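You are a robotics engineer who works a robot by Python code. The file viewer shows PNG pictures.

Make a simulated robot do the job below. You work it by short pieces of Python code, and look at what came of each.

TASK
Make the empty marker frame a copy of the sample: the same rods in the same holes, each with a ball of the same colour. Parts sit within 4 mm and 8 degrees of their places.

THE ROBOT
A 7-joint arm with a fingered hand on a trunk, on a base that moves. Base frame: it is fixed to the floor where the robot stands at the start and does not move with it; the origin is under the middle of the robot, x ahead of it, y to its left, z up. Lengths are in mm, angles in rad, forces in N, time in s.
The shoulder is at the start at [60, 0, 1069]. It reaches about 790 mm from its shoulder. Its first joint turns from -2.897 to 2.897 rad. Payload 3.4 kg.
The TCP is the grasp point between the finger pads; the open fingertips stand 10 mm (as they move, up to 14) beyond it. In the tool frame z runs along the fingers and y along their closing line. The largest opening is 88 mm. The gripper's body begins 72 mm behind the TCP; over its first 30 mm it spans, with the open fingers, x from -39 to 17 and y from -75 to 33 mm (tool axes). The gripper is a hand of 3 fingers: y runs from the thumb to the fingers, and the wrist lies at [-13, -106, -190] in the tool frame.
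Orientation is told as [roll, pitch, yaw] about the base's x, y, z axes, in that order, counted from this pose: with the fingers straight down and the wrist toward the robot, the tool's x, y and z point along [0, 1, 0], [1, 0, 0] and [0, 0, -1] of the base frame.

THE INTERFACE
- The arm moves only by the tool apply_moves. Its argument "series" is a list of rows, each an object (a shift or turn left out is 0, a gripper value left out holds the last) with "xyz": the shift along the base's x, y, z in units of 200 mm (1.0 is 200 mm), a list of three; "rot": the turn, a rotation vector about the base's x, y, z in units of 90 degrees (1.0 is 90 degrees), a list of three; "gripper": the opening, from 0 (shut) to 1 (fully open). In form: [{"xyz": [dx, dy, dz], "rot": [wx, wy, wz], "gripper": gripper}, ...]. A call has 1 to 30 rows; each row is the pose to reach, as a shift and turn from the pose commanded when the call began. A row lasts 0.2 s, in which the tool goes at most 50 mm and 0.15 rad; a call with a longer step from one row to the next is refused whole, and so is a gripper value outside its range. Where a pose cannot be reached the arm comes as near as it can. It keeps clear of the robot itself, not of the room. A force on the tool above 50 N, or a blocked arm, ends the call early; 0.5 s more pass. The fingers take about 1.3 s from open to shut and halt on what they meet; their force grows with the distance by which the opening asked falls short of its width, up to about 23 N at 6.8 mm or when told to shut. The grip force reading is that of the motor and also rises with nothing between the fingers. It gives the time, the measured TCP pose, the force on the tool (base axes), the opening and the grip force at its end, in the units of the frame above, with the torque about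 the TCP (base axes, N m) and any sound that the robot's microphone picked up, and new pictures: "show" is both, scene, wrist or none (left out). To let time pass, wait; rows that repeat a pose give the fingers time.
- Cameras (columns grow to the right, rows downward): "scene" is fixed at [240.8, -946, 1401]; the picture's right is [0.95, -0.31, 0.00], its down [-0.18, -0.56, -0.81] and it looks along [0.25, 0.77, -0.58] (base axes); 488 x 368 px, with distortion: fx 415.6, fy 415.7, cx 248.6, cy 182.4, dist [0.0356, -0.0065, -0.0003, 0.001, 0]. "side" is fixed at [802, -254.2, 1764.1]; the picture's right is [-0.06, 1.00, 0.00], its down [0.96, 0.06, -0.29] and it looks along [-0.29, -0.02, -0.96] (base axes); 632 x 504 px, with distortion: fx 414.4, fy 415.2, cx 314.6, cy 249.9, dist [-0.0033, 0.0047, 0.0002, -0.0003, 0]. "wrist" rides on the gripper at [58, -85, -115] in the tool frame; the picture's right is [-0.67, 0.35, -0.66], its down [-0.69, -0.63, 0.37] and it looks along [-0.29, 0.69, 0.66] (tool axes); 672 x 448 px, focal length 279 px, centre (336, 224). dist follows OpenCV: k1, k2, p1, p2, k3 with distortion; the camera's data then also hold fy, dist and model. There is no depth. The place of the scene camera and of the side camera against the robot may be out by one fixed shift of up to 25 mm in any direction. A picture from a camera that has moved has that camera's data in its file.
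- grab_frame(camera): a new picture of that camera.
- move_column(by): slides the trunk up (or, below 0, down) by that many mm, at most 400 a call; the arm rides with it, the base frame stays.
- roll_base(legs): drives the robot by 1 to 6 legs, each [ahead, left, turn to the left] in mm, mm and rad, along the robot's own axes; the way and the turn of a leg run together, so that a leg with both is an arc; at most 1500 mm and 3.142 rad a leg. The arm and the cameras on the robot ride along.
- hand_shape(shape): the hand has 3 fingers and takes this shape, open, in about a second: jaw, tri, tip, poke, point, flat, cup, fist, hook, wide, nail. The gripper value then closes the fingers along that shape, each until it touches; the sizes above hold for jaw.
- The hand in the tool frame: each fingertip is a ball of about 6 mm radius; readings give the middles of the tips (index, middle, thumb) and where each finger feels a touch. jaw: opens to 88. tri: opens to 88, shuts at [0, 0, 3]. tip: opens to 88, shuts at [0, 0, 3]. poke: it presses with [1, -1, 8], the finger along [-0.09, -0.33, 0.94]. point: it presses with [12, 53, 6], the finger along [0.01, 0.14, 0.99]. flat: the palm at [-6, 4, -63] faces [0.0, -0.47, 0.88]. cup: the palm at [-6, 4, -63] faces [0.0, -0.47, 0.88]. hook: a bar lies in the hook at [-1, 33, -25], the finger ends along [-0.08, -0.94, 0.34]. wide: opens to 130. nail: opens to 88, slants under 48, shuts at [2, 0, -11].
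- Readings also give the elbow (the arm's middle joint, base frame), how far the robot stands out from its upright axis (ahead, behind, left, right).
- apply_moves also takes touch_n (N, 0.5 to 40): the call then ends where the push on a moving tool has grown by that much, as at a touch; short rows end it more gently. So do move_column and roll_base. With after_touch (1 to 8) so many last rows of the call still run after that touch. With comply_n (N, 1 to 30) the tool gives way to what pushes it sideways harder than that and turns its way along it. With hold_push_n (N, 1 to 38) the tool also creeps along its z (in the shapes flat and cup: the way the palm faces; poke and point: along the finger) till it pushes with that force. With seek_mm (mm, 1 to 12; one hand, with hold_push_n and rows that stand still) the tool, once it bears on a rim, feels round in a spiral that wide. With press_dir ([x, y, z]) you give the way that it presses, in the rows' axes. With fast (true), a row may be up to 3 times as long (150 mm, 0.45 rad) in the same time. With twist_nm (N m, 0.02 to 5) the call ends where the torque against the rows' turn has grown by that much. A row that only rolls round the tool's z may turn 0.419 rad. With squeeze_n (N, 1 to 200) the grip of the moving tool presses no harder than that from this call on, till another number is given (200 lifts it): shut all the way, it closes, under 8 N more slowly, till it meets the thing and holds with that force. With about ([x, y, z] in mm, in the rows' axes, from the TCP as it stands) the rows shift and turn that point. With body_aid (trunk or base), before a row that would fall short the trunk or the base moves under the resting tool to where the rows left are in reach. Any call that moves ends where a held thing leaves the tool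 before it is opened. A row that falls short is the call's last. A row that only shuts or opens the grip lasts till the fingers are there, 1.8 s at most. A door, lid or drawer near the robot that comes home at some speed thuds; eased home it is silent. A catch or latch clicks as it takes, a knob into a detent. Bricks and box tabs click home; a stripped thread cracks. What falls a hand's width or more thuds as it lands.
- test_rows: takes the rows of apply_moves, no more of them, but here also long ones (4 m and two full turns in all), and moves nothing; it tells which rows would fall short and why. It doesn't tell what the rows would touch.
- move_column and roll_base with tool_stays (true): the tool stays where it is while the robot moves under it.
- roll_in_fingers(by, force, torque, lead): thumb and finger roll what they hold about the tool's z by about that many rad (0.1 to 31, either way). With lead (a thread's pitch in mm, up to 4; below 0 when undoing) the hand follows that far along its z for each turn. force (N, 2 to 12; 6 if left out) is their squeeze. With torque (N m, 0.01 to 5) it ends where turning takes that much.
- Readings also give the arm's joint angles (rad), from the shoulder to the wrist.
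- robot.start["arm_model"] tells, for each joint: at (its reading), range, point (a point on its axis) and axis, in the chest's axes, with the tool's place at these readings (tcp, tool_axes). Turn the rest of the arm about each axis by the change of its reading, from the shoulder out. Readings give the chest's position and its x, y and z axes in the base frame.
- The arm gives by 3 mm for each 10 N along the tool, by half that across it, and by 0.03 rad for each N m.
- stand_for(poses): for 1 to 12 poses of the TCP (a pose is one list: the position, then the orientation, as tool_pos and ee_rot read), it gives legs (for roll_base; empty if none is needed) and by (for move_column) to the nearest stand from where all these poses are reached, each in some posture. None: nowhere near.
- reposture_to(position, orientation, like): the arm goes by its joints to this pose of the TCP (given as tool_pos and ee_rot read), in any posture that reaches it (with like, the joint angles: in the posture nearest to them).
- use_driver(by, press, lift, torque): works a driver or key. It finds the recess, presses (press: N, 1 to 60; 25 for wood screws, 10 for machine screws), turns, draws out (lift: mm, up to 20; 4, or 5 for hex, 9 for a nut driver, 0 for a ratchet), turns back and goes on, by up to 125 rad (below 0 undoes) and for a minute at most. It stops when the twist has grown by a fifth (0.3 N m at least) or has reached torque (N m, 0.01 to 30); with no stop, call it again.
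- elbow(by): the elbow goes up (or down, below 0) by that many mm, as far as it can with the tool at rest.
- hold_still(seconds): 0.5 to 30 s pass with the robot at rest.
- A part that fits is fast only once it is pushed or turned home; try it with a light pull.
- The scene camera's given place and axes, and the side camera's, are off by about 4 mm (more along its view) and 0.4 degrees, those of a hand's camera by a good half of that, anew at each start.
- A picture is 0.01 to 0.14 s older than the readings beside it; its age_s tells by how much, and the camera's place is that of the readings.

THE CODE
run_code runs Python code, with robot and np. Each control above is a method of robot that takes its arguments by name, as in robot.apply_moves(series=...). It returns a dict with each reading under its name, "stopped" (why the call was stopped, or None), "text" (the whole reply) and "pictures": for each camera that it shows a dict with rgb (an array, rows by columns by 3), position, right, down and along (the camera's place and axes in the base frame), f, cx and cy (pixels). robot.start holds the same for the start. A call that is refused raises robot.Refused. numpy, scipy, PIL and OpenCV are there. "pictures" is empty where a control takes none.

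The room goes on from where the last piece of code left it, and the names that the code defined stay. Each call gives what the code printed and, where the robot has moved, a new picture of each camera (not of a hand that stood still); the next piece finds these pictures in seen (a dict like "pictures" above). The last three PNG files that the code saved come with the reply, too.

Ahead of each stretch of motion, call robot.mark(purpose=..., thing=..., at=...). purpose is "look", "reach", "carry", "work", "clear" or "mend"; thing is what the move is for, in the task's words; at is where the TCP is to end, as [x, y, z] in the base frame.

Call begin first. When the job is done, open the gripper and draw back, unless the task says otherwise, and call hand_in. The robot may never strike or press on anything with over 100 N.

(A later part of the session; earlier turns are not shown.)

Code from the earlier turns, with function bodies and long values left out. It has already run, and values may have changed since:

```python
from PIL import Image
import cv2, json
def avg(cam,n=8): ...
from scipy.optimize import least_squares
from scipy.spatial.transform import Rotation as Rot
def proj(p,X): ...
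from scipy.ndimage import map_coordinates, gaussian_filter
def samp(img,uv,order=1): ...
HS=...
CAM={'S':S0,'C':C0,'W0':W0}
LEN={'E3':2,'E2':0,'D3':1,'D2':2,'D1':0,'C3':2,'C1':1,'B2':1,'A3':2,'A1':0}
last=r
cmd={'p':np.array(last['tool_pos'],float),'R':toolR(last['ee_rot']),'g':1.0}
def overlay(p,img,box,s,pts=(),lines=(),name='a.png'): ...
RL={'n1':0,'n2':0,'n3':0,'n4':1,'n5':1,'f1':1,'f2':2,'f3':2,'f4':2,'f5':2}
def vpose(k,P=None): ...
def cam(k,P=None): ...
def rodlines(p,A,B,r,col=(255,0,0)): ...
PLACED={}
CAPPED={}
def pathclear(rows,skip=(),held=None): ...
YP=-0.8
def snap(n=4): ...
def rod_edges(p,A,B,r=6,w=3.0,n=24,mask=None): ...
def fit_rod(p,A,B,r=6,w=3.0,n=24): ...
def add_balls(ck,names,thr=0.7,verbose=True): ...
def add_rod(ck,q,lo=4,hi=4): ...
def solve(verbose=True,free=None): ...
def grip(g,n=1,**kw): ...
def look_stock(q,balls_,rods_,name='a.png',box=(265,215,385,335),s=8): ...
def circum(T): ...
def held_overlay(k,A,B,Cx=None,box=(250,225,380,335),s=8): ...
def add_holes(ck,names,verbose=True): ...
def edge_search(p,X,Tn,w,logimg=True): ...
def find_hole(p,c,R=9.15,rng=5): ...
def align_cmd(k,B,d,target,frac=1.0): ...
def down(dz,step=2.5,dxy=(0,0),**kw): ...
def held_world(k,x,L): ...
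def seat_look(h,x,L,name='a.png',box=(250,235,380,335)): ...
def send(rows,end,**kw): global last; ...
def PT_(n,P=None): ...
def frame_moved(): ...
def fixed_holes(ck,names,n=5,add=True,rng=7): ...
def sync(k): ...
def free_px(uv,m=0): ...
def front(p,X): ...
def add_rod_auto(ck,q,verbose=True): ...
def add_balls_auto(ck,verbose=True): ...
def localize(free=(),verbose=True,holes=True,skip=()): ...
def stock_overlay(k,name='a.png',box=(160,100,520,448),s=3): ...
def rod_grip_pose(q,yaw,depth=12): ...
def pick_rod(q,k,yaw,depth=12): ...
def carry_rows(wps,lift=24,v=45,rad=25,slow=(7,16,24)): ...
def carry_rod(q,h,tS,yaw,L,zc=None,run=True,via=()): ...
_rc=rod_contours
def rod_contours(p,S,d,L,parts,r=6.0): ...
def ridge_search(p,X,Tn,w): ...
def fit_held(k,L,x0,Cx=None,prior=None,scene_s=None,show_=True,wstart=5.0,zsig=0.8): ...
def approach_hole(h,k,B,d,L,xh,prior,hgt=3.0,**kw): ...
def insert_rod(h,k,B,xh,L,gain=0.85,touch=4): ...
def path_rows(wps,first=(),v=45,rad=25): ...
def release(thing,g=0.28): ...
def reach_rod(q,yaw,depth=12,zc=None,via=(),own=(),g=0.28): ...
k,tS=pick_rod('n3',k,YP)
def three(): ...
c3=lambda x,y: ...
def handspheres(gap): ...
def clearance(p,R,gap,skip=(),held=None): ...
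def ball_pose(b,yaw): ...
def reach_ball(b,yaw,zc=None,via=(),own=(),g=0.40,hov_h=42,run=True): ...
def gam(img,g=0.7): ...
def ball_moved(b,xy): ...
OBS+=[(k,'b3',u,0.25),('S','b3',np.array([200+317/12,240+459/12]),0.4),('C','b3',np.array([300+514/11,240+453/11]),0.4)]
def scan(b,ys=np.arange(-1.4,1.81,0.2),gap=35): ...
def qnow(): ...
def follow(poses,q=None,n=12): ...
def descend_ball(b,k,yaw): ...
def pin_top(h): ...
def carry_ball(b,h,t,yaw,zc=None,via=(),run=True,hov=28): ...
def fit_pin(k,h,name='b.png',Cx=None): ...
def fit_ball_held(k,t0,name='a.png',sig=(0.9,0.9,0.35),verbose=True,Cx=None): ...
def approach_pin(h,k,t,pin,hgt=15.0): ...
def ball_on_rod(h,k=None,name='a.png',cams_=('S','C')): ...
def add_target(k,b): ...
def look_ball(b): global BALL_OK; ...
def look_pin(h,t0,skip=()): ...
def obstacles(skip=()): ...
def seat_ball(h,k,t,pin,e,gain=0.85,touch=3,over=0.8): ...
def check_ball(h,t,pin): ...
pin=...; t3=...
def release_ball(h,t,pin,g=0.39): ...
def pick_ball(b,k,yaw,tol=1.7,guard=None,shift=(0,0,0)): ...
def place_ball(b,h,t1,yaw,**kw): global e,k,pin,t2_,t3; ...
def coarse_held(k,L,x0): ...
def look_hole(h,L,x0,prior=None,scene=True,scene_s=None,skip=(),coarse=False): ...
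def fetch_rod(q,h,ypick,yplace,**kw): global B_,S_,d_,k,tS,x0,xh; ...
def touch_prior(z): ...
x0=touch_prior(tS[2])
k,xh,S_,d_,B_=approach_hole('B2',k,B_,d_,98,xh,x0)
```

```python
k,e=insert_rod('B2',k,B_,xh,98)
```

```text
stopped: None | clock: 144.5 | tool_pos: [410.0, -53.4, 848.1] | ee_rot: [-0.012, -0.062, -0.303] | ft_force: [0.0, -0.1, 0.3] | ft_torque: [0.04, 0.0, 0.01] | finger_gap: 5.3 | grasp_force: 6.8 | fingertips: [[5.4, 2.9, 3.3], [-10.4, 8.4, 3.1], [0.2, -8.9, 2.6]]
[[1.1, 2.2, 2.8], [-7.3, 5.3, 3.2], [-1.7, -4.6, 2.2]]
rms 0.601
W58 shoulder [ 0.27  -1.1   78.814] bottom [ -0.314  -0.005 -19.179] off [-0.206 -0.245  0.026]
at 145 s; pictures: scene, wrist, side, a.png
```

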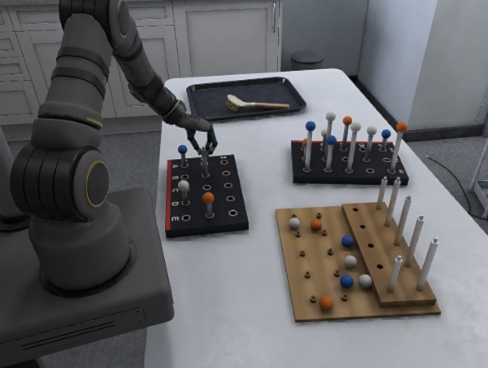

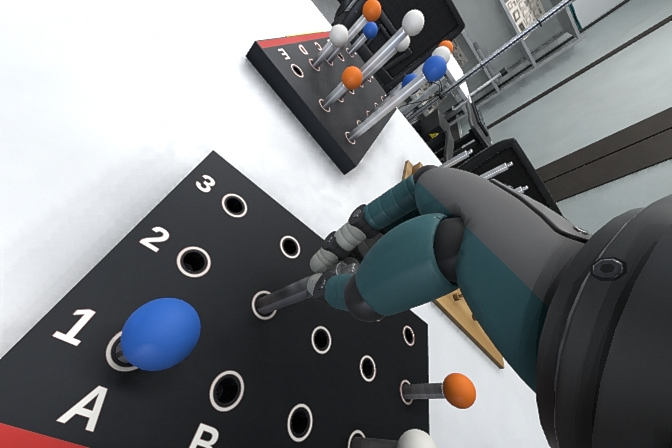

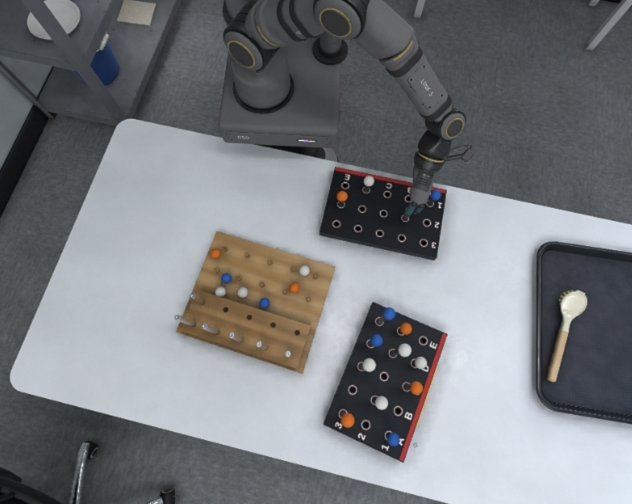

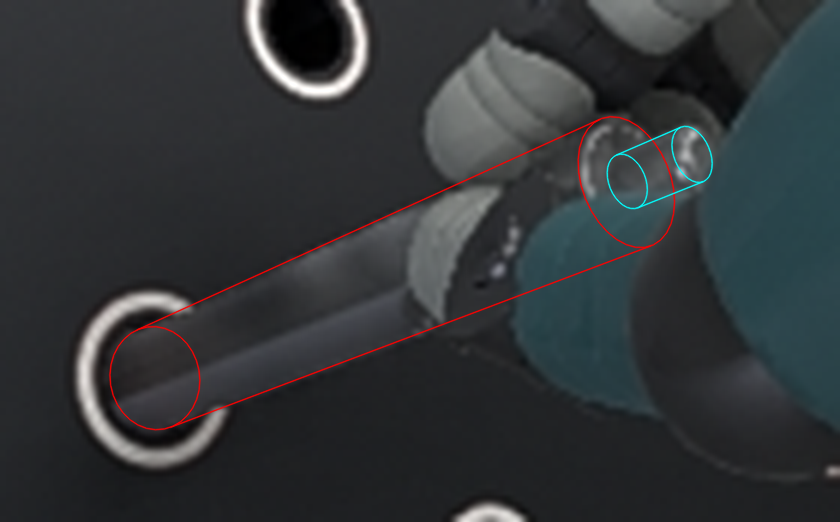

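```python
ROD_T=np.array([-0.3,0.9,3.0])
def release_rod(h,q,g=0.30):
    PLACED[h]=q; release(['short','medium','long'][LEN[h]]+' rod in hole '+h,g)
    k=snap(); add_holes(k,[a for a in HS if a not in PLACED],False); add_balls_auto(k,False); solve(False,free=['v'+k]); sync(k)
    pw=cam(k); hh=PT_('h'+h); top=hh+[0,0,40+40*LEN[h]]; uv=proj(pw,[hh,top+[0,0,8]])
    overlay(pw,CAM[k]['rgb'],(uv[:,0].min()-25,uv[:,1].min()-25,uv[:,0].max()+25,uv[:,1].max()+25),5,[],rodlines(pw,hh,top,6)+rodlines(pw,top,top+[0,0,8],2.5,(0,255,255)),'c.png')
    ok=not last.get('touch') and np.linalg.norm(last['ft_force'])<2.5; print('free',ok,'rod in tool',cmd['R'].T@(top-cmd['p'])); return ok
if release_rod('B2','n4'): k=reach_rod('n5',YP,own=['B2'],zc=915); print(last['joint angles'])
```

```text
stopped: None | clock: 145.9 | tool_pos: [410.2, -53.7, 847.6] | ee_rot: [-0.012, -0.062, -0.303] | ft_force: [0.0, 0.0, -0.5] | ft_torque: [-0.02, 0.04, 0.0] | finger_gap: 26.8 | grasp_force: 0.0 | fingertips: [[5.2, 17.4, 4.4], [-10.5, 19.0, 2.9], [-0.4, -19.9, 1.7]]
rms 0.546
free True rod in tool [-3.374  1.109 -9.806]
16 [(11.0, 'n5'), (13.3, 'f5'), (44.7, 'A1ball'), (54.5, 'A1')] [(1.1, 'B2'), (59.2, 'A1ball'), (69.2, 'A1'), (102.2, 'D1ball')] every row is in reach
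stopped: None | clock: 150.4 | tool_pos: [654.0, -545.7, 878.6] | ee_rot: [-0.003, -0.006, -0.794] | ft_force: [-0.4, -0.6, -0.3] | ft_torque: [-0.02, 0.01, 0.03] | finger_gap: 26.0 | grasp_force: 0.0 | fingertips: [[5.0, 19.0, 4.4], [-8.9, 18.2, 2.4], [-0.1, -19.7, 1.9]]
w3 [ 1.4 -0.6] | w4 [ 0.8 -0.2] | b3 [ 1.5 -1.2] | n5 [-0.2  0.3 -0.3] [20, 19] True | f5 [ 0.1 -0.1 -0.2] [20, 22] True | f3 [ 1.5  2.  -0.4] [21, 20] True | f4 [ 0.5  0.9 -0.2] [21, 22] True | W60 []
rms 0.401
W60 off [0.33 0.32 1.27] [-0.005 -0.002  0.005] d [-0.123  0.563  0.129]
rod in tool [-0.723  0.754 20.271]
[-0.08, 0.654, -0.236, 1.689, -0.747, 0.405, 1.358]
at 150 s; pictures: scene, wrist, side, c.png, b.png
```

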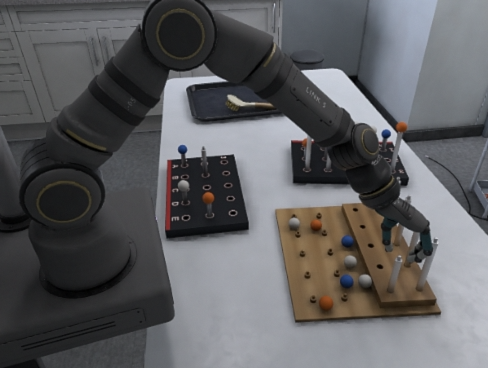

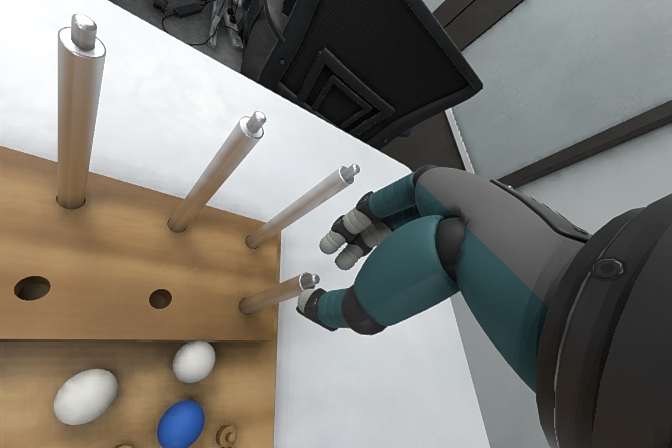

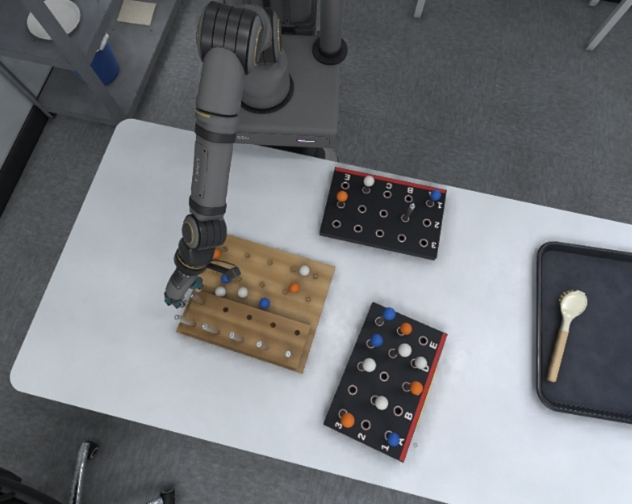

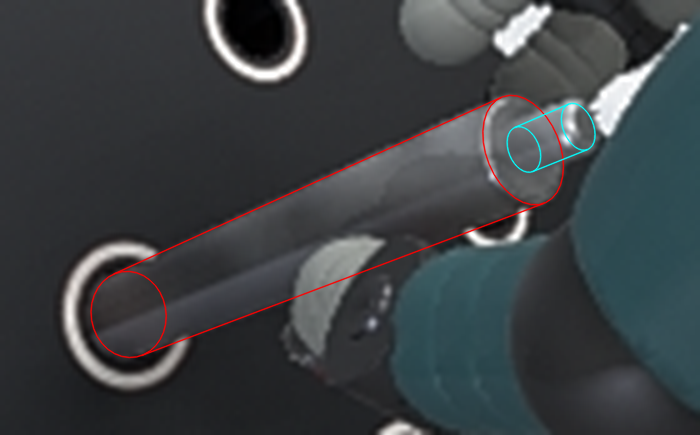

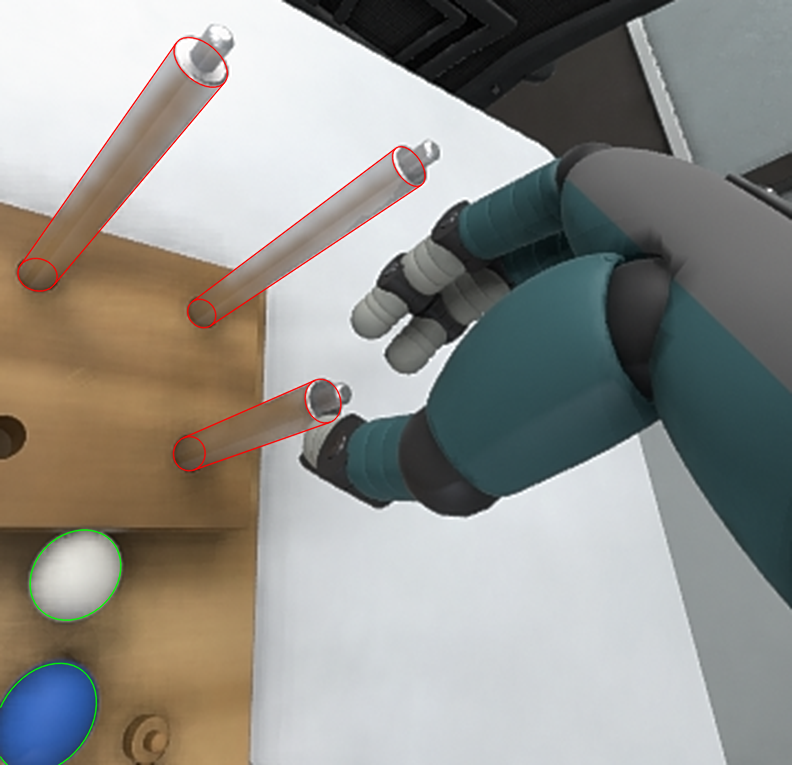

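```python
def fetch_rod(q,h,ypick,yplace,**kw):
    global k,tS,x0,xh,S_,d_,B_
    L=58+40*RL[q]; assert RL[q]==LEN[h]
    k,tS=pick_rod(q,k,ypick); Image.open('a.png').save('b.png')
    if not three(): print('not three'); return False
    return carry_look(q,h,yplace,**kw)
def carry_look(q,h,yplace,**kw):
    global k,tS,x0,xh,S_,d_,B_
    L=58+40*RL[q]; tS=np.r_[touch_prior(0)[:2],tS[2]]
    if not carry_rod(q,h,tS,yplace,L,**kw): return False
    print(last.get('touch'),last['joint angles'])
    if not three(): print('grip changed'); x0=np.r_[tS,0,0]
    else: x0=touch_prior(tS[2])
    k,xh,S_,d_,B_=look_hole(h,L,x0,prior=x0,coarse=True); return True
fetch_rod('n5','C1',YP,-0.35,zc=945)
```

```text
stopped: None | clock: 153.2 | tool_pos: [653.6, -545.4, 849.7] | ee_rot: [0.005, -0.001, -0.801] | ft_force: [0.1, -0.2, 1.0] | ft_torque: [0.03, -0.02, 0.02] | finger_gap: 3.5 | grasp_force: 5.0 | fingertips: [[6.3, 4.6, 4.0], [-8.6, 7.4, 4.4], [0.4, -10.7, 1.9]]
touch [[2.1, 2.8, 3.7], [-6.9, 3.7, 4.1], [-1.3, -6.2, 2.3]]
rms 0.676
W61 off [-0.15  0.05 -0.48] [ 0.004 -0.005 -0.003] d [-0.759 -0.437 -0.019]
rod in tool [-0.167  1.049 -9.483]
20 [(17.8, 'f5'), (29.9, 'w4'), (32.2, 'D1ball'), (32.3, 'E2ball')] every row is in reach
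stopped: None | clock: 158.3 | tool_pos: [345.2, -100.4, 878.1] | ee_rot: [0.002, 0.003, -0.357] | ft_force: [0.3, -0.1, -1.0] | ft_torque: [0.03, -0.01, 0.0] | finger_gap: 3.9 | grasp_force: 6.0 | fingertips: [[6.0, 4.3, 4.2], [-9.2, 6.9, 3.7], [0.4, -10.7, 1.9]]
[[2.0, 1.7, 2.8], [-7.1, 4.2, 3.4], [-1.9, -7.3, 2.1]] [-1.011, 0.478, 0.314, 2.002, -0.972, 1.023, 2.332]
rms 0.61
coarse [-3.133  1.184 -9.483  0.036 -0.098]
held [-3.654  1.233 -8.566  0.03  -0.083] bottom in tool [-0.763 -6.918 89.051] inl 0.88
W62 n 8 bottom - hole [-7.828  4.427 12.106] dir [-0.069  0.06  -0.996] off [-1.191  0.324 -1.373] [ 0.003  0.001 -0.007]
at 158 s; pictures: scene, wrist, side, b.png, a.png
```

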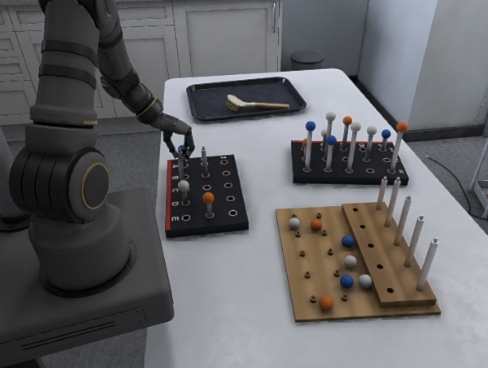

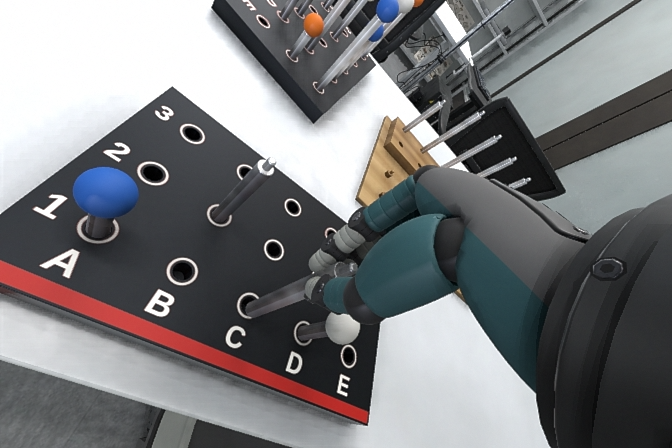

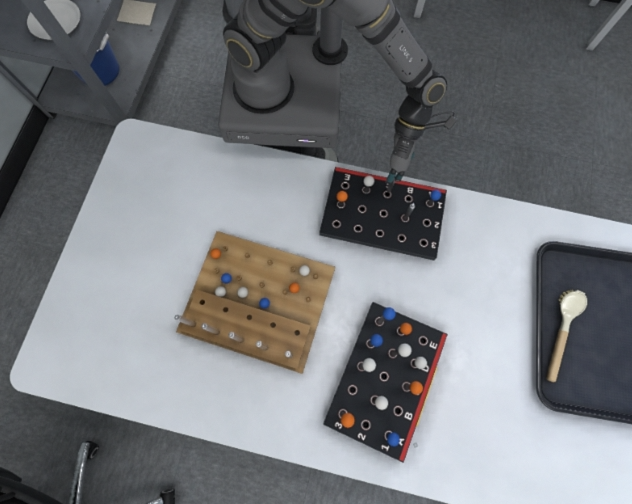

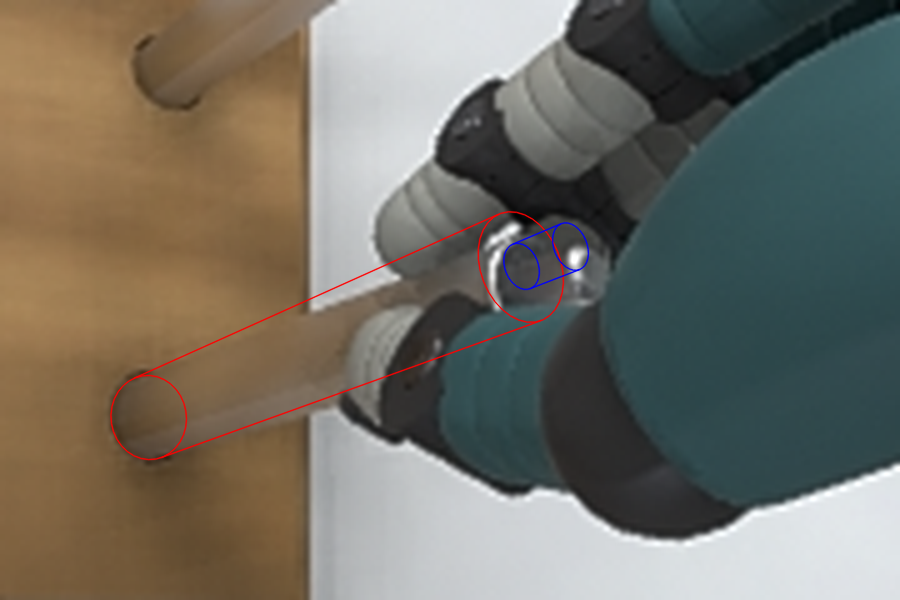

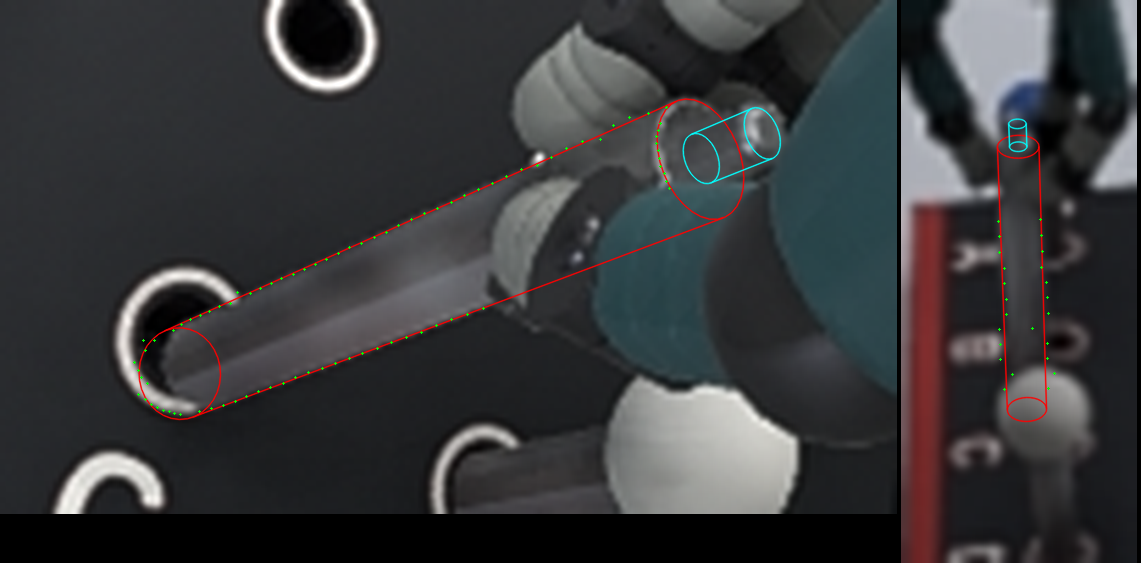

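```python
_es=edge_search
def inside_ok(p,e,nr,cen,lo=34,hi=150):
    sg=np.sign(((cen-e)*nr).sum(1))[:,None]; g=p['rgb'].mean(-1)
    a=samp(g,e+sg*nr*1.6); b=samp(g,e+sg*nr*3.5); c=samp(g,e+sg*nr*5.5)
    return (np.minimum(np.minimum(a,b),c)>lo)&(np.maximum(np.maximum(a,b),c)<hi)
def cap_search(p,X,Tn,w):
    uv=proj(p,X); t=proj(p,X+Tn*0.3)-uv; t/=np.linalg.norm(t,axis=1,keepdims=True); nr=np.c_[-t[:,1],t[:,0]]
    cen=0.5*(uv[0]+uv[-1])+0.5*(0.5*(uv[0]+uv[-1])-uv[len(uv)//2]); off=np.arange(-w,w+1e-6,0.125)
    v=np.mean([samp(p['rgb'],uv[:,None,:]+off[None,:,None]*nr[:,None,:]+q*t[:,None,:],3) for q in(-0.6,0,0.6)],0)
    g=gaussian_filter(np.linalg.norm(np.gradient(v,axis=1),axis=-1),(0,1.5))*8
    loc=np.zeros_like(g,bool); loc[:,1:-1]=(g[:,1:-1]>g[:,:-2])&(g[:,1:-1]>=g[:,2:])
    ok=np.stack([inside_ok(p,uv+o_*nr,nr,cen) for o_ in off],1); g=g*loc*ok
    j=(np.minimum(g,40)*np.exp(-(off/(1.5*w))**2)).argmax(1)
    return uv+off[j][:,None]*nr,nr,g[np.arange(len(j)),j]
def fit_held(k,L,x0,Cx=None,prior=None,scene_s=None,show_=True,wstart=3.5,zsig=0.8):
    p4,R4=vpose(k); pw=cam(k); x=np.array(x0,float); prior=x.copy() if prior is None else np.array(prior,float)
    def geo(x):
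        d=np.array([x[3],x[4],1.]); d/=np.linalg.norm(d); return p4+R4@x[:3],R4@d
    zs=-x[2]
    S,d=geo(x); a=rod_contours(pw,S,d,L,[('+',20,20,1),('-',20,20,1)])[0]; up='+' if proj(pw,a[0])[0,1]<proj(pw,a[1])[0,1] else '-'; dn='-' if up=='+' else '+'
    sg_=1 if up=='+' else -1
    views=[(pw,[(up,1.5,L-2,44),(dn,zs+29,L-2,26)],0.3,wstart,edge_search),(pw,[('rim',-0.25*sg_,0.9*sg_,10)],0.5,4.0,ridge_search),(pw,[('cap',-1.15,1.15,18)],0.3,wstart,cap_search)]
    if Cx is not None:
        pc=dict(cam('C')); pc['rgb']=Cx['rgb']; s0,s1=scene_s or (zs+17,L-8)
        views.append((pc,[('+',s0,s1,14),('-',s0,s1,14)],0.4,2.0,edge_search))
    for it in range(5):
        S,d=geo(x); M=[]
        for p,parts,sg,w,fn in views:
            X,Tn=rod_contours(p,S,d,L,parts); M.append(fn(p,X,Tn,max(w/(1+it*0.7),1.5) if fn is not ridge_search else max(w-it*0.5,2)))
        def rs(x):
            S,d=geo(x); r=[]
            for (p,parts,sg,w,fn),(e,nr,stg) in zip(views,M):
                X,_=rod_contours(p,S,d,L,parts); r.append(np.sqrt(np.minimum(stg/14,1))*((proj(p,X)-e)*nr).sum(1)/sg)
            g=x[:2]+x[3:5]*(3-x[2]); g0=prior[:2]+prior[3:5]*(3-prior[2])
            r.append(np.r_[(g-g0)/0.7,(x[2]-prior[2])/zsig,(x[3:]-prior[3:])/0.08]); return np.concatenate(r)
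        f=least_squares(rs,x,loss='cauchy',f_scale=1.5,x_scale=[1,1,1,0.02,0.02]); x=f.x
    S,d=geo(x); B=S+d*L; global CAPN
    CAPN=int(((np.abs(f.fun[80:98])<2)&(M[2][2]>6)).sum())
    print('held',x,'bottom in tool',R4.T@(B-p4),'inl',np.mean(np.abs(f.fun)<2).round(2),'cap pts',CAPN)
    if show_:
        ims=[]
        for idx in ([0,1,2],[3])[:1+(Cx is not None)]:
            p=views[idx[0]][0]
            uv=proj(p,[S-d*10,B+d*16]); m=22 if p is pw else 14
            box=(uv[:,0].min()-m,uv[:,1].min()-m,uv[:,0].max()+m,uv[:,1].max()+m); s=min(1000/(box[2]-box[0]),600/(box[3]-box[1]))
            overlay(p,gam(p['rgb'],0.75),box,s,[],rodlines(p,B,S,6)+rodlines(p,S,S-d*8,2.5,(0,255,255)),'t.png')
            im=np.array(Image.open('t.png'))
            for i in idx:
                e,nr,stg=M[i]
                for q,sq in zip((e-[int(box[0]),int(box[1])])*s,stg):
                    if sq>4: cv2.circle(im,(int(q[0]),int(q[1])),1,(0,255,0),-1)
            ims.append(im)
        H=max(i.shape[0] for i in ims); Image.fromarray(np.hstack([np.pad(i,((0,H-i.shape[0]),(0,4),(0,0))) for i in ims])).save('a.png')
        import os; os.remove('t.png')
    return x,S,d,B
def coarse_held(k,L,x0):
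    p4,R4=vpose(k); pw=cam(k); best=[]; g=x0[:2]+x0[3:5]*(3-x0[2]); img=gaussian_filter(pw['rgb'],(0.6,0.6,0)); st_=0.7/L
    for tx in np.arange(-0.09,0.091,st_):
        for ty in np.arange(-0.13,0.071,st_):
            x=np.r_[g-np.array([tx,ty])*(3-x0[2]),x0[2],tx,ty]; d=np.array([tx,ty,1.]); d/=np.linalg.norm(d); S=p4+R4@x[:3]; d=R4@d
            X,Tn=_rc(pw,S,d,L,[('+',40,L-2,12),('-',40,L-2,12),('cap',-1.1,1.1,12)]); uv=proj(pw,X); t=proj(pw,X+Tn*0.3)-uv; t/=np.linalg.norm(t,axis=1,keepdims=True); nr=np.c_[-t[:,1],t[:,0]]
            s=np.minimum(np.linalg.norm(samp(img,uv+nr)-samp(img,uv-nr),axis=1),35); s[24:]*=inside_ok(pw,uv[24:],nr[24:],proj(pw,S+d*(L-8))[0]); best.append((s.mean(),tuple(x)))
    best.sort(reverse=True); return np.array(best[0][1])
xc=coarse_held(k,98,x0); print(xc)
xh,S_,d_,B_=fit_held(k,98,xc,avg('scene',6),prior=x0); print(B_-PT_('hC1'))
```

```text
[-2.63   0.603 -9.483 -0.004 -0.051]
held [ -2.919   0.205 -10.1     0.007  -0.05 ] bottom in tool [-2.209 -4.736 87.772] inl 0.94 cap pts 16
[-6.287  2.306 13.376]
at 158 s; pictures: a.png
```

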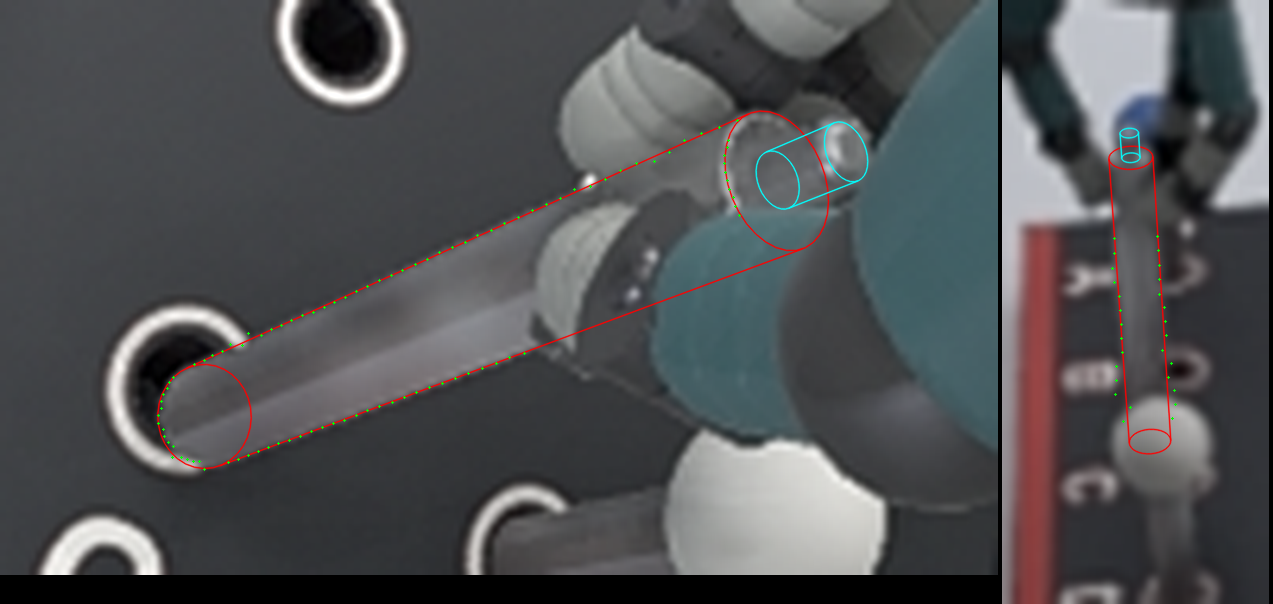

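```python
def finish_rod(h,**kw):
    global k,xh,S_,d_,B_,e
    L=58+40*LEN[h]
    k,xh,S_,d_,B_=approach_hole(h,k,B_,d_,L,xh,x0,**kw); Image.open('a.png').save('b.png')
    e=B_-PT_('h'+h)
    if np.hypot(*e[:2])<1.8 and np.hypot(*d_[:2])<0.02 and CAPN>=9 and e[2]>1:
        k,e=insert_rod(h,k,B_,xh,L); return e[2]<-17.3
    print('NOT INSERTED'); return False
print(finish_rod('C1'))
```

```text
stopped: None | clock: 159.3 | tool_pos: [349.3, -101.0, 867.7] | ee_rot: [-0.006, -0.054, -0.356] | ft_force: [-0.2, 0.0, -1.4] | ft_torque: [0.01, 0.03, -0.01] | finger_gap: 2.1 | grasp_force: 4.8 | fingertips: [[5.0, 3.4, 4.0], [-9.0, 7.6, 4.2], [0.4, -10.7, 1.9]]
rms 0.614
held [-2.958  0.363 -9.784 -0.007 -0.05 ] bottom in tool [-3.673 -4.533 88.091] inl 0.9 cap pts 18
W63 n 8 bottom - hole [ 0.759 -1.266  2.884] dir [-0.001 -0.013 -1.   ] off [0.757 0.101 0.191] [ 0.001 -0.004 -0.001]
stopped: stopped in row 5: the force on the tool changed by as much as was asked; the commanded pose now lies on the row's line, as far along as the tool got | clock: 160.7 | tool_pos: [348.2, -99.6, 865.5] | ee_rot: [-0.006, -0.054, -0.356] | ft_force: [-0.1, 0.6, -0.1] | ft_torque: [-0.01, -0.03, -0.02] | finger_gap: 3.6 | grasp_force: 6.0 | fingertips: [[5.9, 3.8, 3.5], [-9.4, 7.9, 2.5], [0.0, -9.5, 2.5]]
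[[2.9, 1.6, 3.1], [-6.3, 3.5, 3.8], [-1.9, -7.0, 1.9]]
rms 0.622
W64 shoulder [ 0.627  0.503 98.482] bottom [ 0.593 -0.753  0.49 ] off [ 0.409 -0.564  0.248]
False
at 161 s; pictures: scene, wrist, side, b.png, a.png
```

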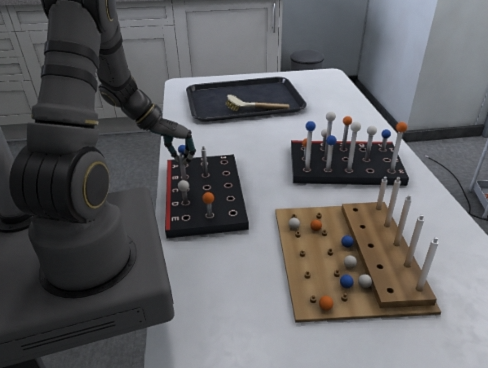

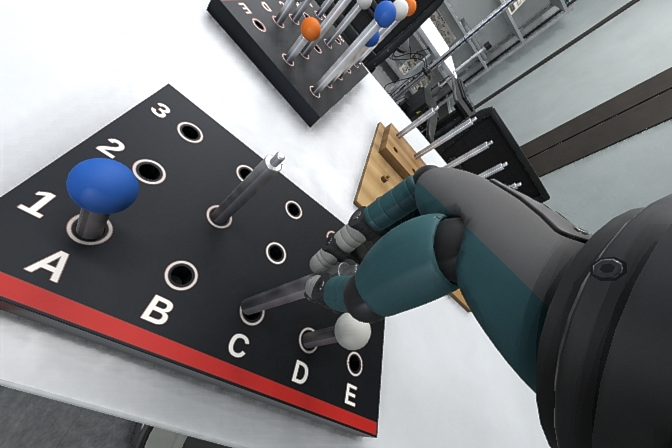

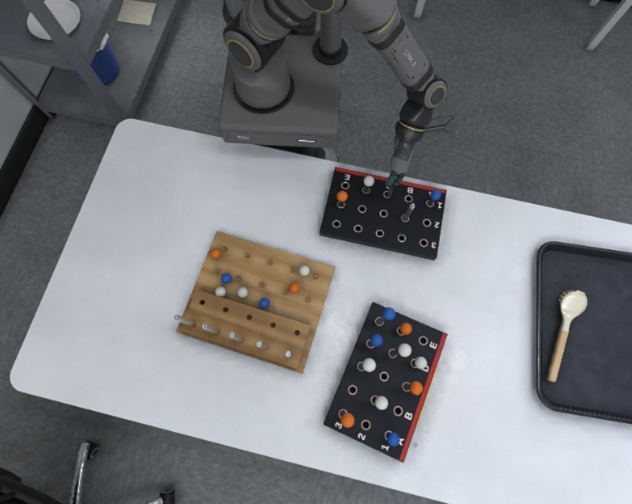

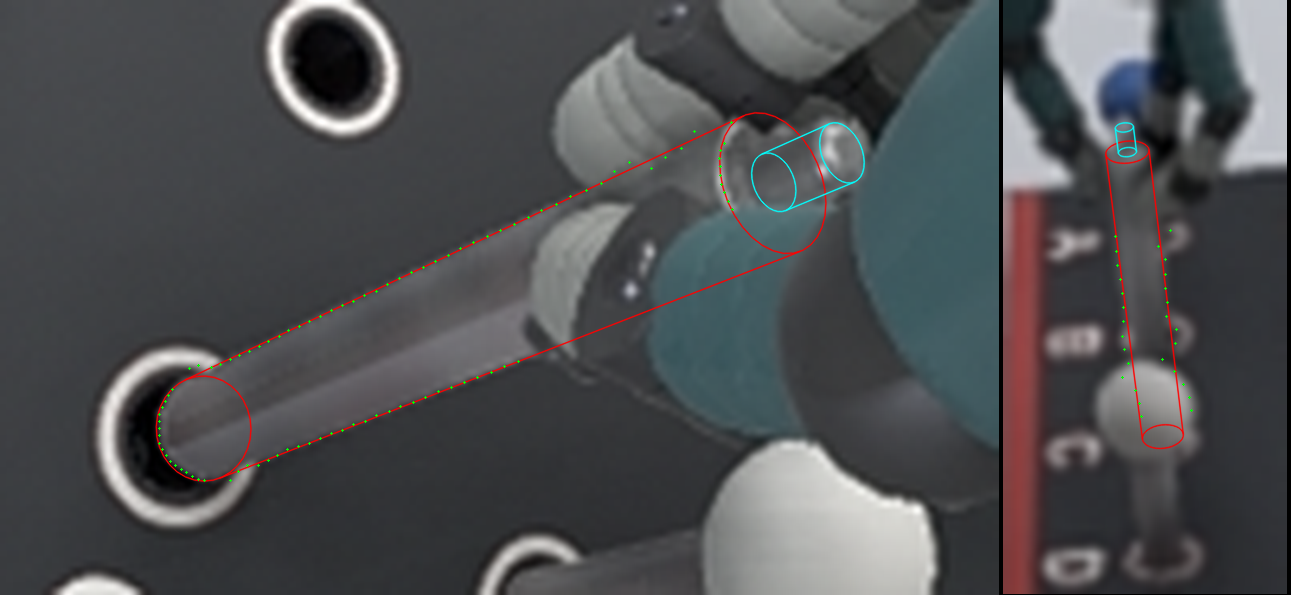

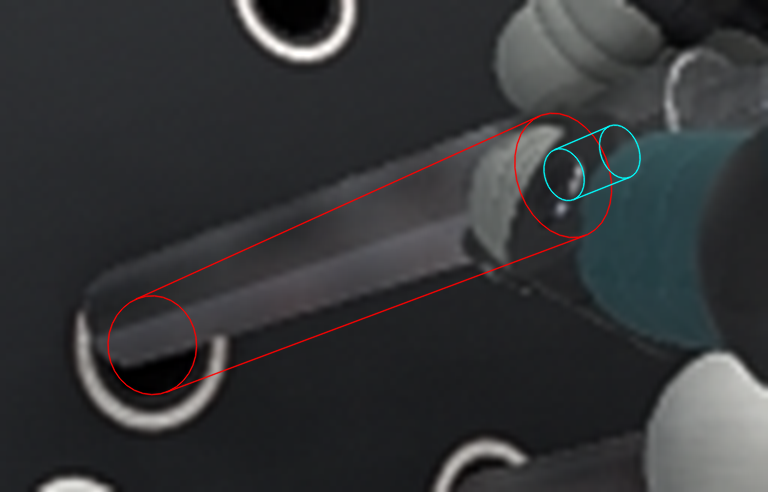

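```python
robot.mark(purpose='mend',thing='medium rod at hole C1',at=[float(v) for v in cmd['p']])
x0=touch_prior(-10.3); print(x0)
k,xh,S_,d_,B_=look_hole('C1',98,x0,prior=x0,coarse=True)
```

```text
[ -1.697  -0.032 -10.3     0.      0.   ]
rms 0.611
coarse [ -2.305   0.937 -10.3     0.046  -0.073]
held [ -4.401   0.762 -11.051   0.072  -0.066] bottom in tool [ 2.584 -5.688 86.486] inl 0.88 cap pts 15
W65 n 8 bottom - hole [1.595 5.56  2.014] dir [ 0.013  0.066 -0.998] off [ 0.305 -0.541  0.262] [-0.    -0.002  0.   ]
at 161 s; pictures: a.png
```

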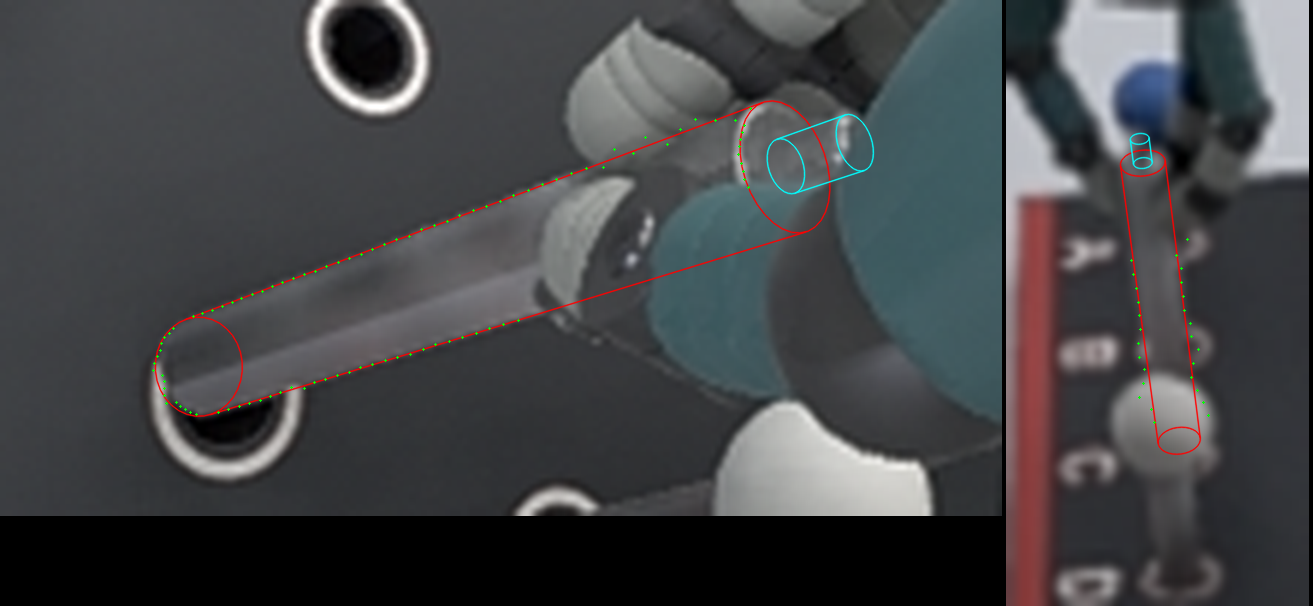

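```python
def finish_rod(h,tol=0.65,hgt=3.0,**kw):
    global k,xh,S_,d_,B_,e
    L=58+40*LEN[h]
    for it in range(3):
        k,xh,S_,d_,B_=approach_hole(h,k,B_,d_,L,xh,x0,hgt=[hgt,1.9,1.6][it],**kw); Image.open('a.png').save('b.png')
        e=B_-PT_('h'+h)
        if CAPN<9: print('poor fit'); return False
        if np.hypot(*e[:2])<tol and np.hypot(*d_[:2])<0.02:
            k,e=insert_rod(h,k,B_,xh,L,touch=3); return e[2]<-17.3
    print('NOT INSERTED'); return False
x0=np.r_[-3.0,0.0,-10.6,0,0]
print(finish_rod('C1'))
```

```text
stopped: None | clock: 161.8 | tool_pos: [347.1, -100.1, 866.3] | ee_rot: [-0.07, -0.059, -0.349] | ft_force: [-0.3, -0.3, -0.5] | ft_torque: [0.02, -0.04, 0.04] | finger_gap: 2.6 | grasp_force: 7.0 | fingertips: [[4.7, 2.3, 4.4], [-9.4, 7.9, 2.5], [0.0, -9.5, 2.5]]
rms 0.602
held [ -4.088   1.083 -10.973   0.032  -0.088] bottom in tool [-0.964 -7.504 86.6  ] inl 0.88 cap pts 15
W66 n 9 bottom - hole [-3.403 -2.93   3.53 ] dir [-0.039 -0.026 -0.999] off [-0.041 -0.538  0.509] [0.004 0.005 0.005]
stopped: None | clock: 162.8 | tool_pos: [347.7, -99.1, 865.6] | ee_rot: [-0.037, -0.091, -0.353] | ft_force: [0.3, -0.3, 0.3] | ft_torque: [0.01, 0.02, 0.0] | finger_gap: 2.6 | grasp_force: 6.6 | fingertips: [[4.7, 2.3, 4.4], [-9.4, 7.9, 2.5], [0.0, -9.5, 2.5]]
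rms 0.587
held [ -4.146   1.265 -10.834   0.032  -0.092] bottom in tool [-0.979 -7.684 86.705] inl 0.89 cap pts 18
W67 n 11 bottom - hole [0.293 0.457 1.742] dir [-0.003 -0.004 -1.   ] off [ 0.396  0.889 -0.057] [-0.005 -0.001 -0.002]
stopped: None | clock: 164.9 | tool_pos: [345.4, -100.6, 845.8] | ee_rot: [-0.037, -0.092, -0.353] | ft_force: [0.0, -0.3, 0.9] | ft_torque: [0.0, 0.0, -0.04] | finger_gap: 2.5 | grasp_force: 6.6 | fingertips: [[4.7, 2.3, 4.4], [-9.7, 7.0, 4.0], [-0.9, -9.5, 2.1]]
[[0.4, 0.7, 4.5], [-8.3, 3.5, 3.8], [-3.1, -5.8, 3.0]]
rms 0.633
W68 shoulder [ 0.08  -0.127 79.503] bottom [ -0.001  -0.566 -18.496] off [-0.191 -0.574  0.703]
True
at 165 s; pictures: scene, wrist, side, b.png, a.png
```

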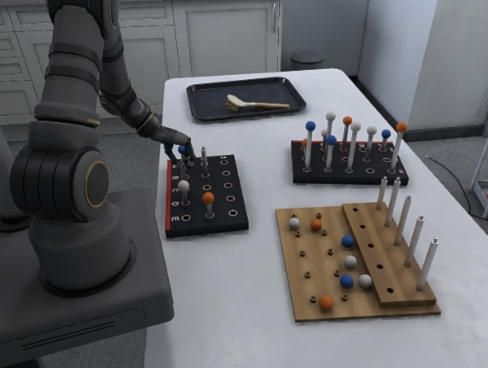

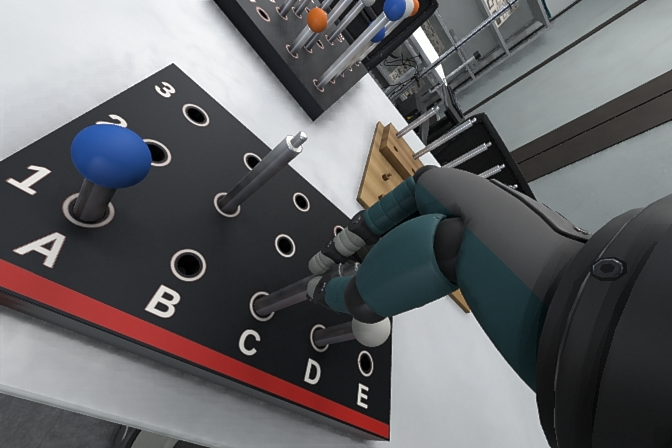

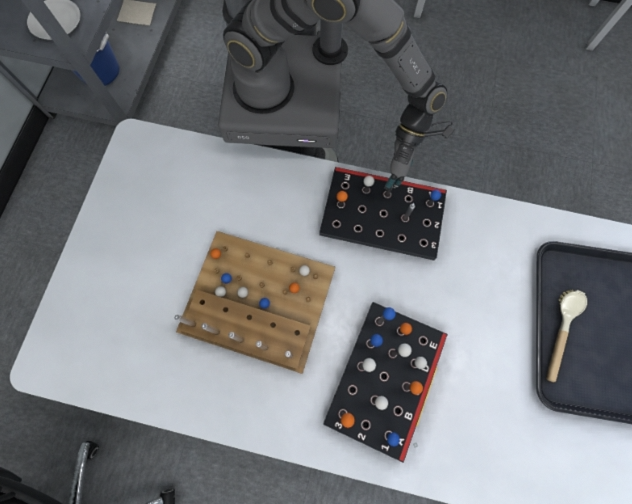

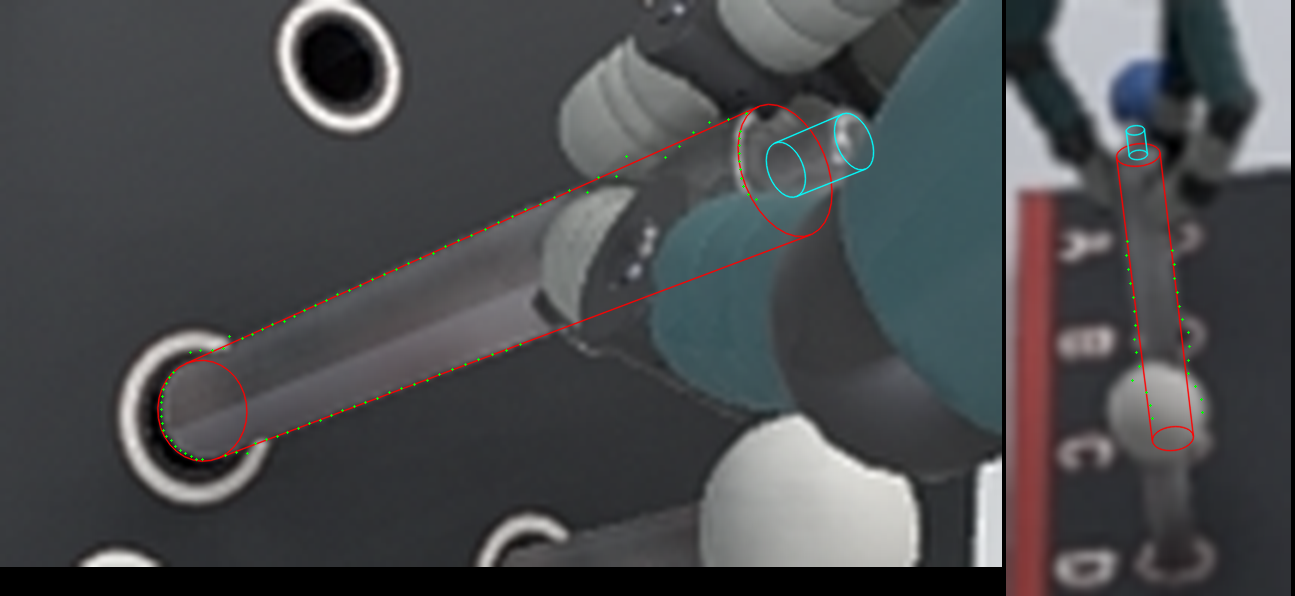

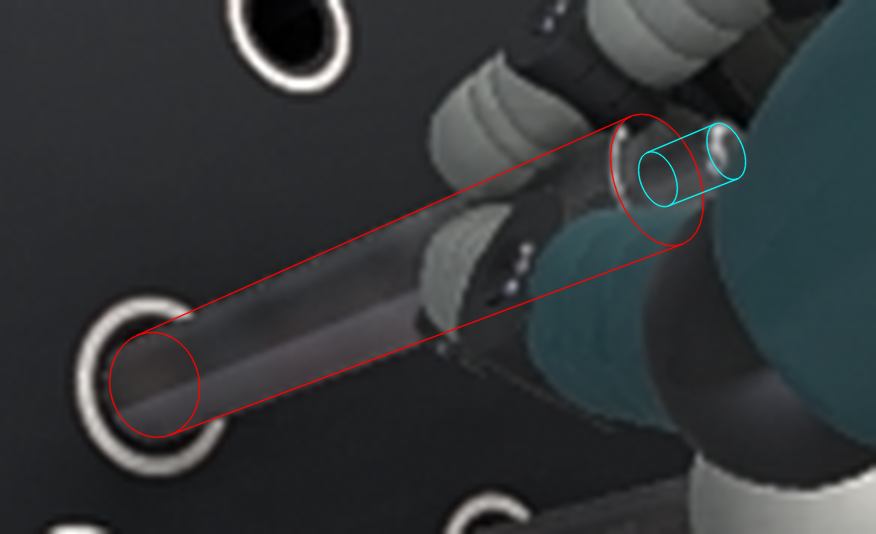

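```python
import inspect
ok=release_rod('C1','n5'); print(ok, cmd['p'])
for q in ['f1','f2','f3','f4','f5']: print(q,PT_('Rs'+q),RL[q])
for h in HS: print(h,PT_('h'+h))
```

```text
stopped: None | clock: 166.3 | tool_pos: [346.3, -100.6, 844.1] | ee_rot: [-0.037, -0.092, -0.353] | ft_force: [-0.3, -1.0, -0.3] | ft_torque: [0.0, -0.01, 0.02] | finger_gap: 26.5 | grasp_force: 0.1 | fingertips: [[4.4, 19.1, 2.8], [-9.5, 18.8, 4.3], [-0.1, -20.1, 1.7]]
rms 0.622
free True rod in tool [ -3.851   1.354 -12.344]
True [346.582 -99.806 844.531]
f1 [ 766.06  -326.76   859.354] 1
f2 [ 751.386 -384.992  899.354] 2
f3 [ 736.633 -443.118  899.354] 2
f4 [ 722.044 -501.302  899.354] 2
f5 [ 707.162 -559.369  899.354] 2
E1 [ 326.729 -213.526  777.08 ]
D1 [ 336.164 -158.292  777.08 ]
C1 [ 345.6   -103.059  777.08 ]
B1 [355.036 -47.825 777.08 ]
A1 [364.472   7.409 777.08 ]
E2 [ 380.982 -222.794  777.08 ]
D2 [ 390.418 -167.561  777.08 ]
C2 [ 399.854 -112.327  777.08 ]
B2 [409.29  -57.093 777.08 ]
A2 [418.725  -1.859 777.08 ]
E3 [ 435.235 -232.063  777.08 ]
D3 [ 444.671 -176.829  777.08 ]
C3 [ 454.107 -121.595  777.08 ]
B3 [463.543 -66.362 777.08 ]
A3 [472.979 -11.128 777.08 ]
at 166 s; pictures: scene, wrist, side, c.png
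```

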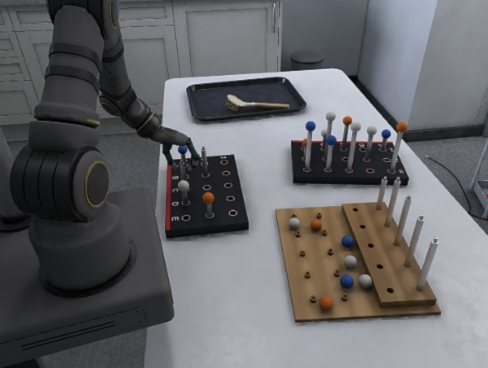

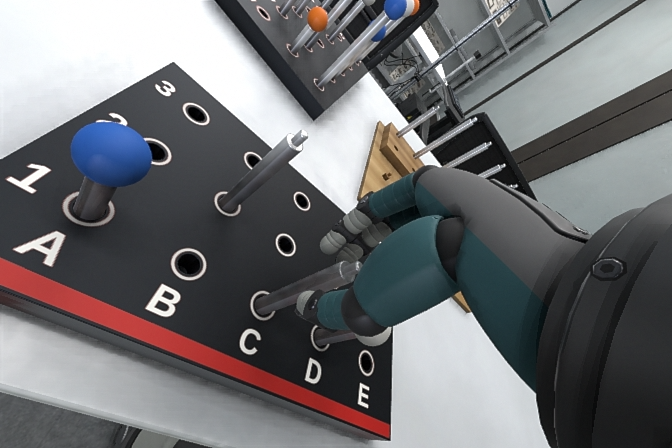

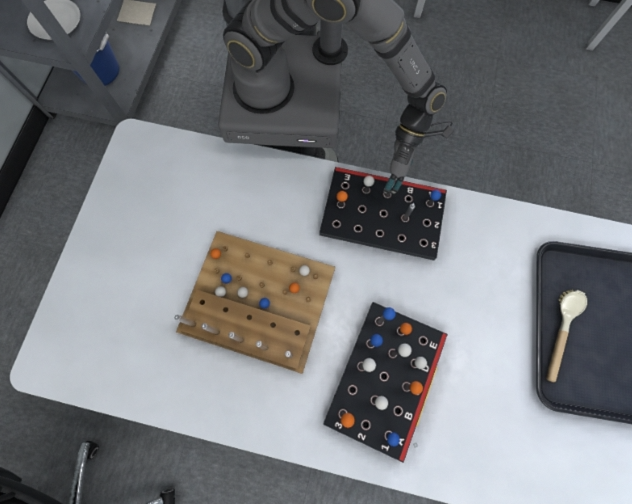

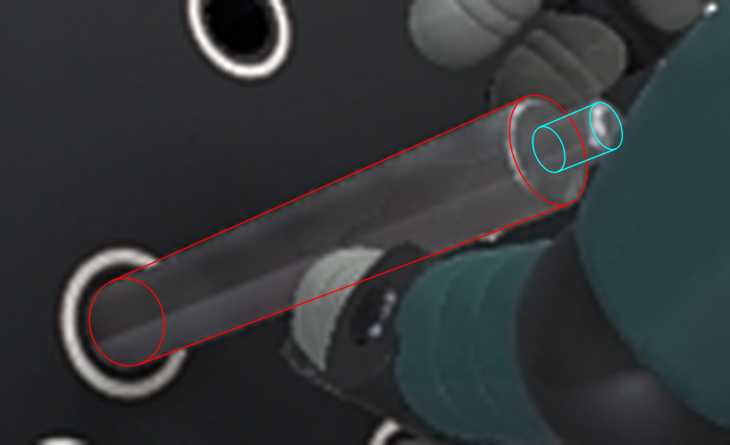

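```python
for y in np.arange(-0.8,0.61,0.2):
    p,R=rod_grip_pose('f1',y,12); print(round(y,2),p,clearance(p,R,26,['f1'])[:2])
```

```text
-0.8 [ 765.648 -325.906  850.354] [(22.5, 'f2'), (54.6, 'sC3')]
-0.6 [ 765.486 -326.005  850.354] [(28.5, 'f2'), (63.5, 'block')]
-0.4 [ 765.348 -326.133  850.354] [(33.0, 'f2'), (63.5, 'block')]
-0.2 [ 765.237 -326.287  850.354] [(33.4, 'f2'), (63.5, 'block')]
-0.0 [ 765.16  -326.46   850.354] [(32.0, 'f2'), (63.5, 'block')]
0.2 [ 765.118 -326.645  850.354] [(29.3, 'f2'), (63.5, 'block')]
0.4 [ 765.114 -326.834  850.354] [(25.7, 'f2'), (63.2, 'f3')]
0.6 [ 765.148 -327.021  850.354] [(22.6, 'f2'), (57.4, 'f3')]
at 166 s; pictures: none, as the robot has not moved
```

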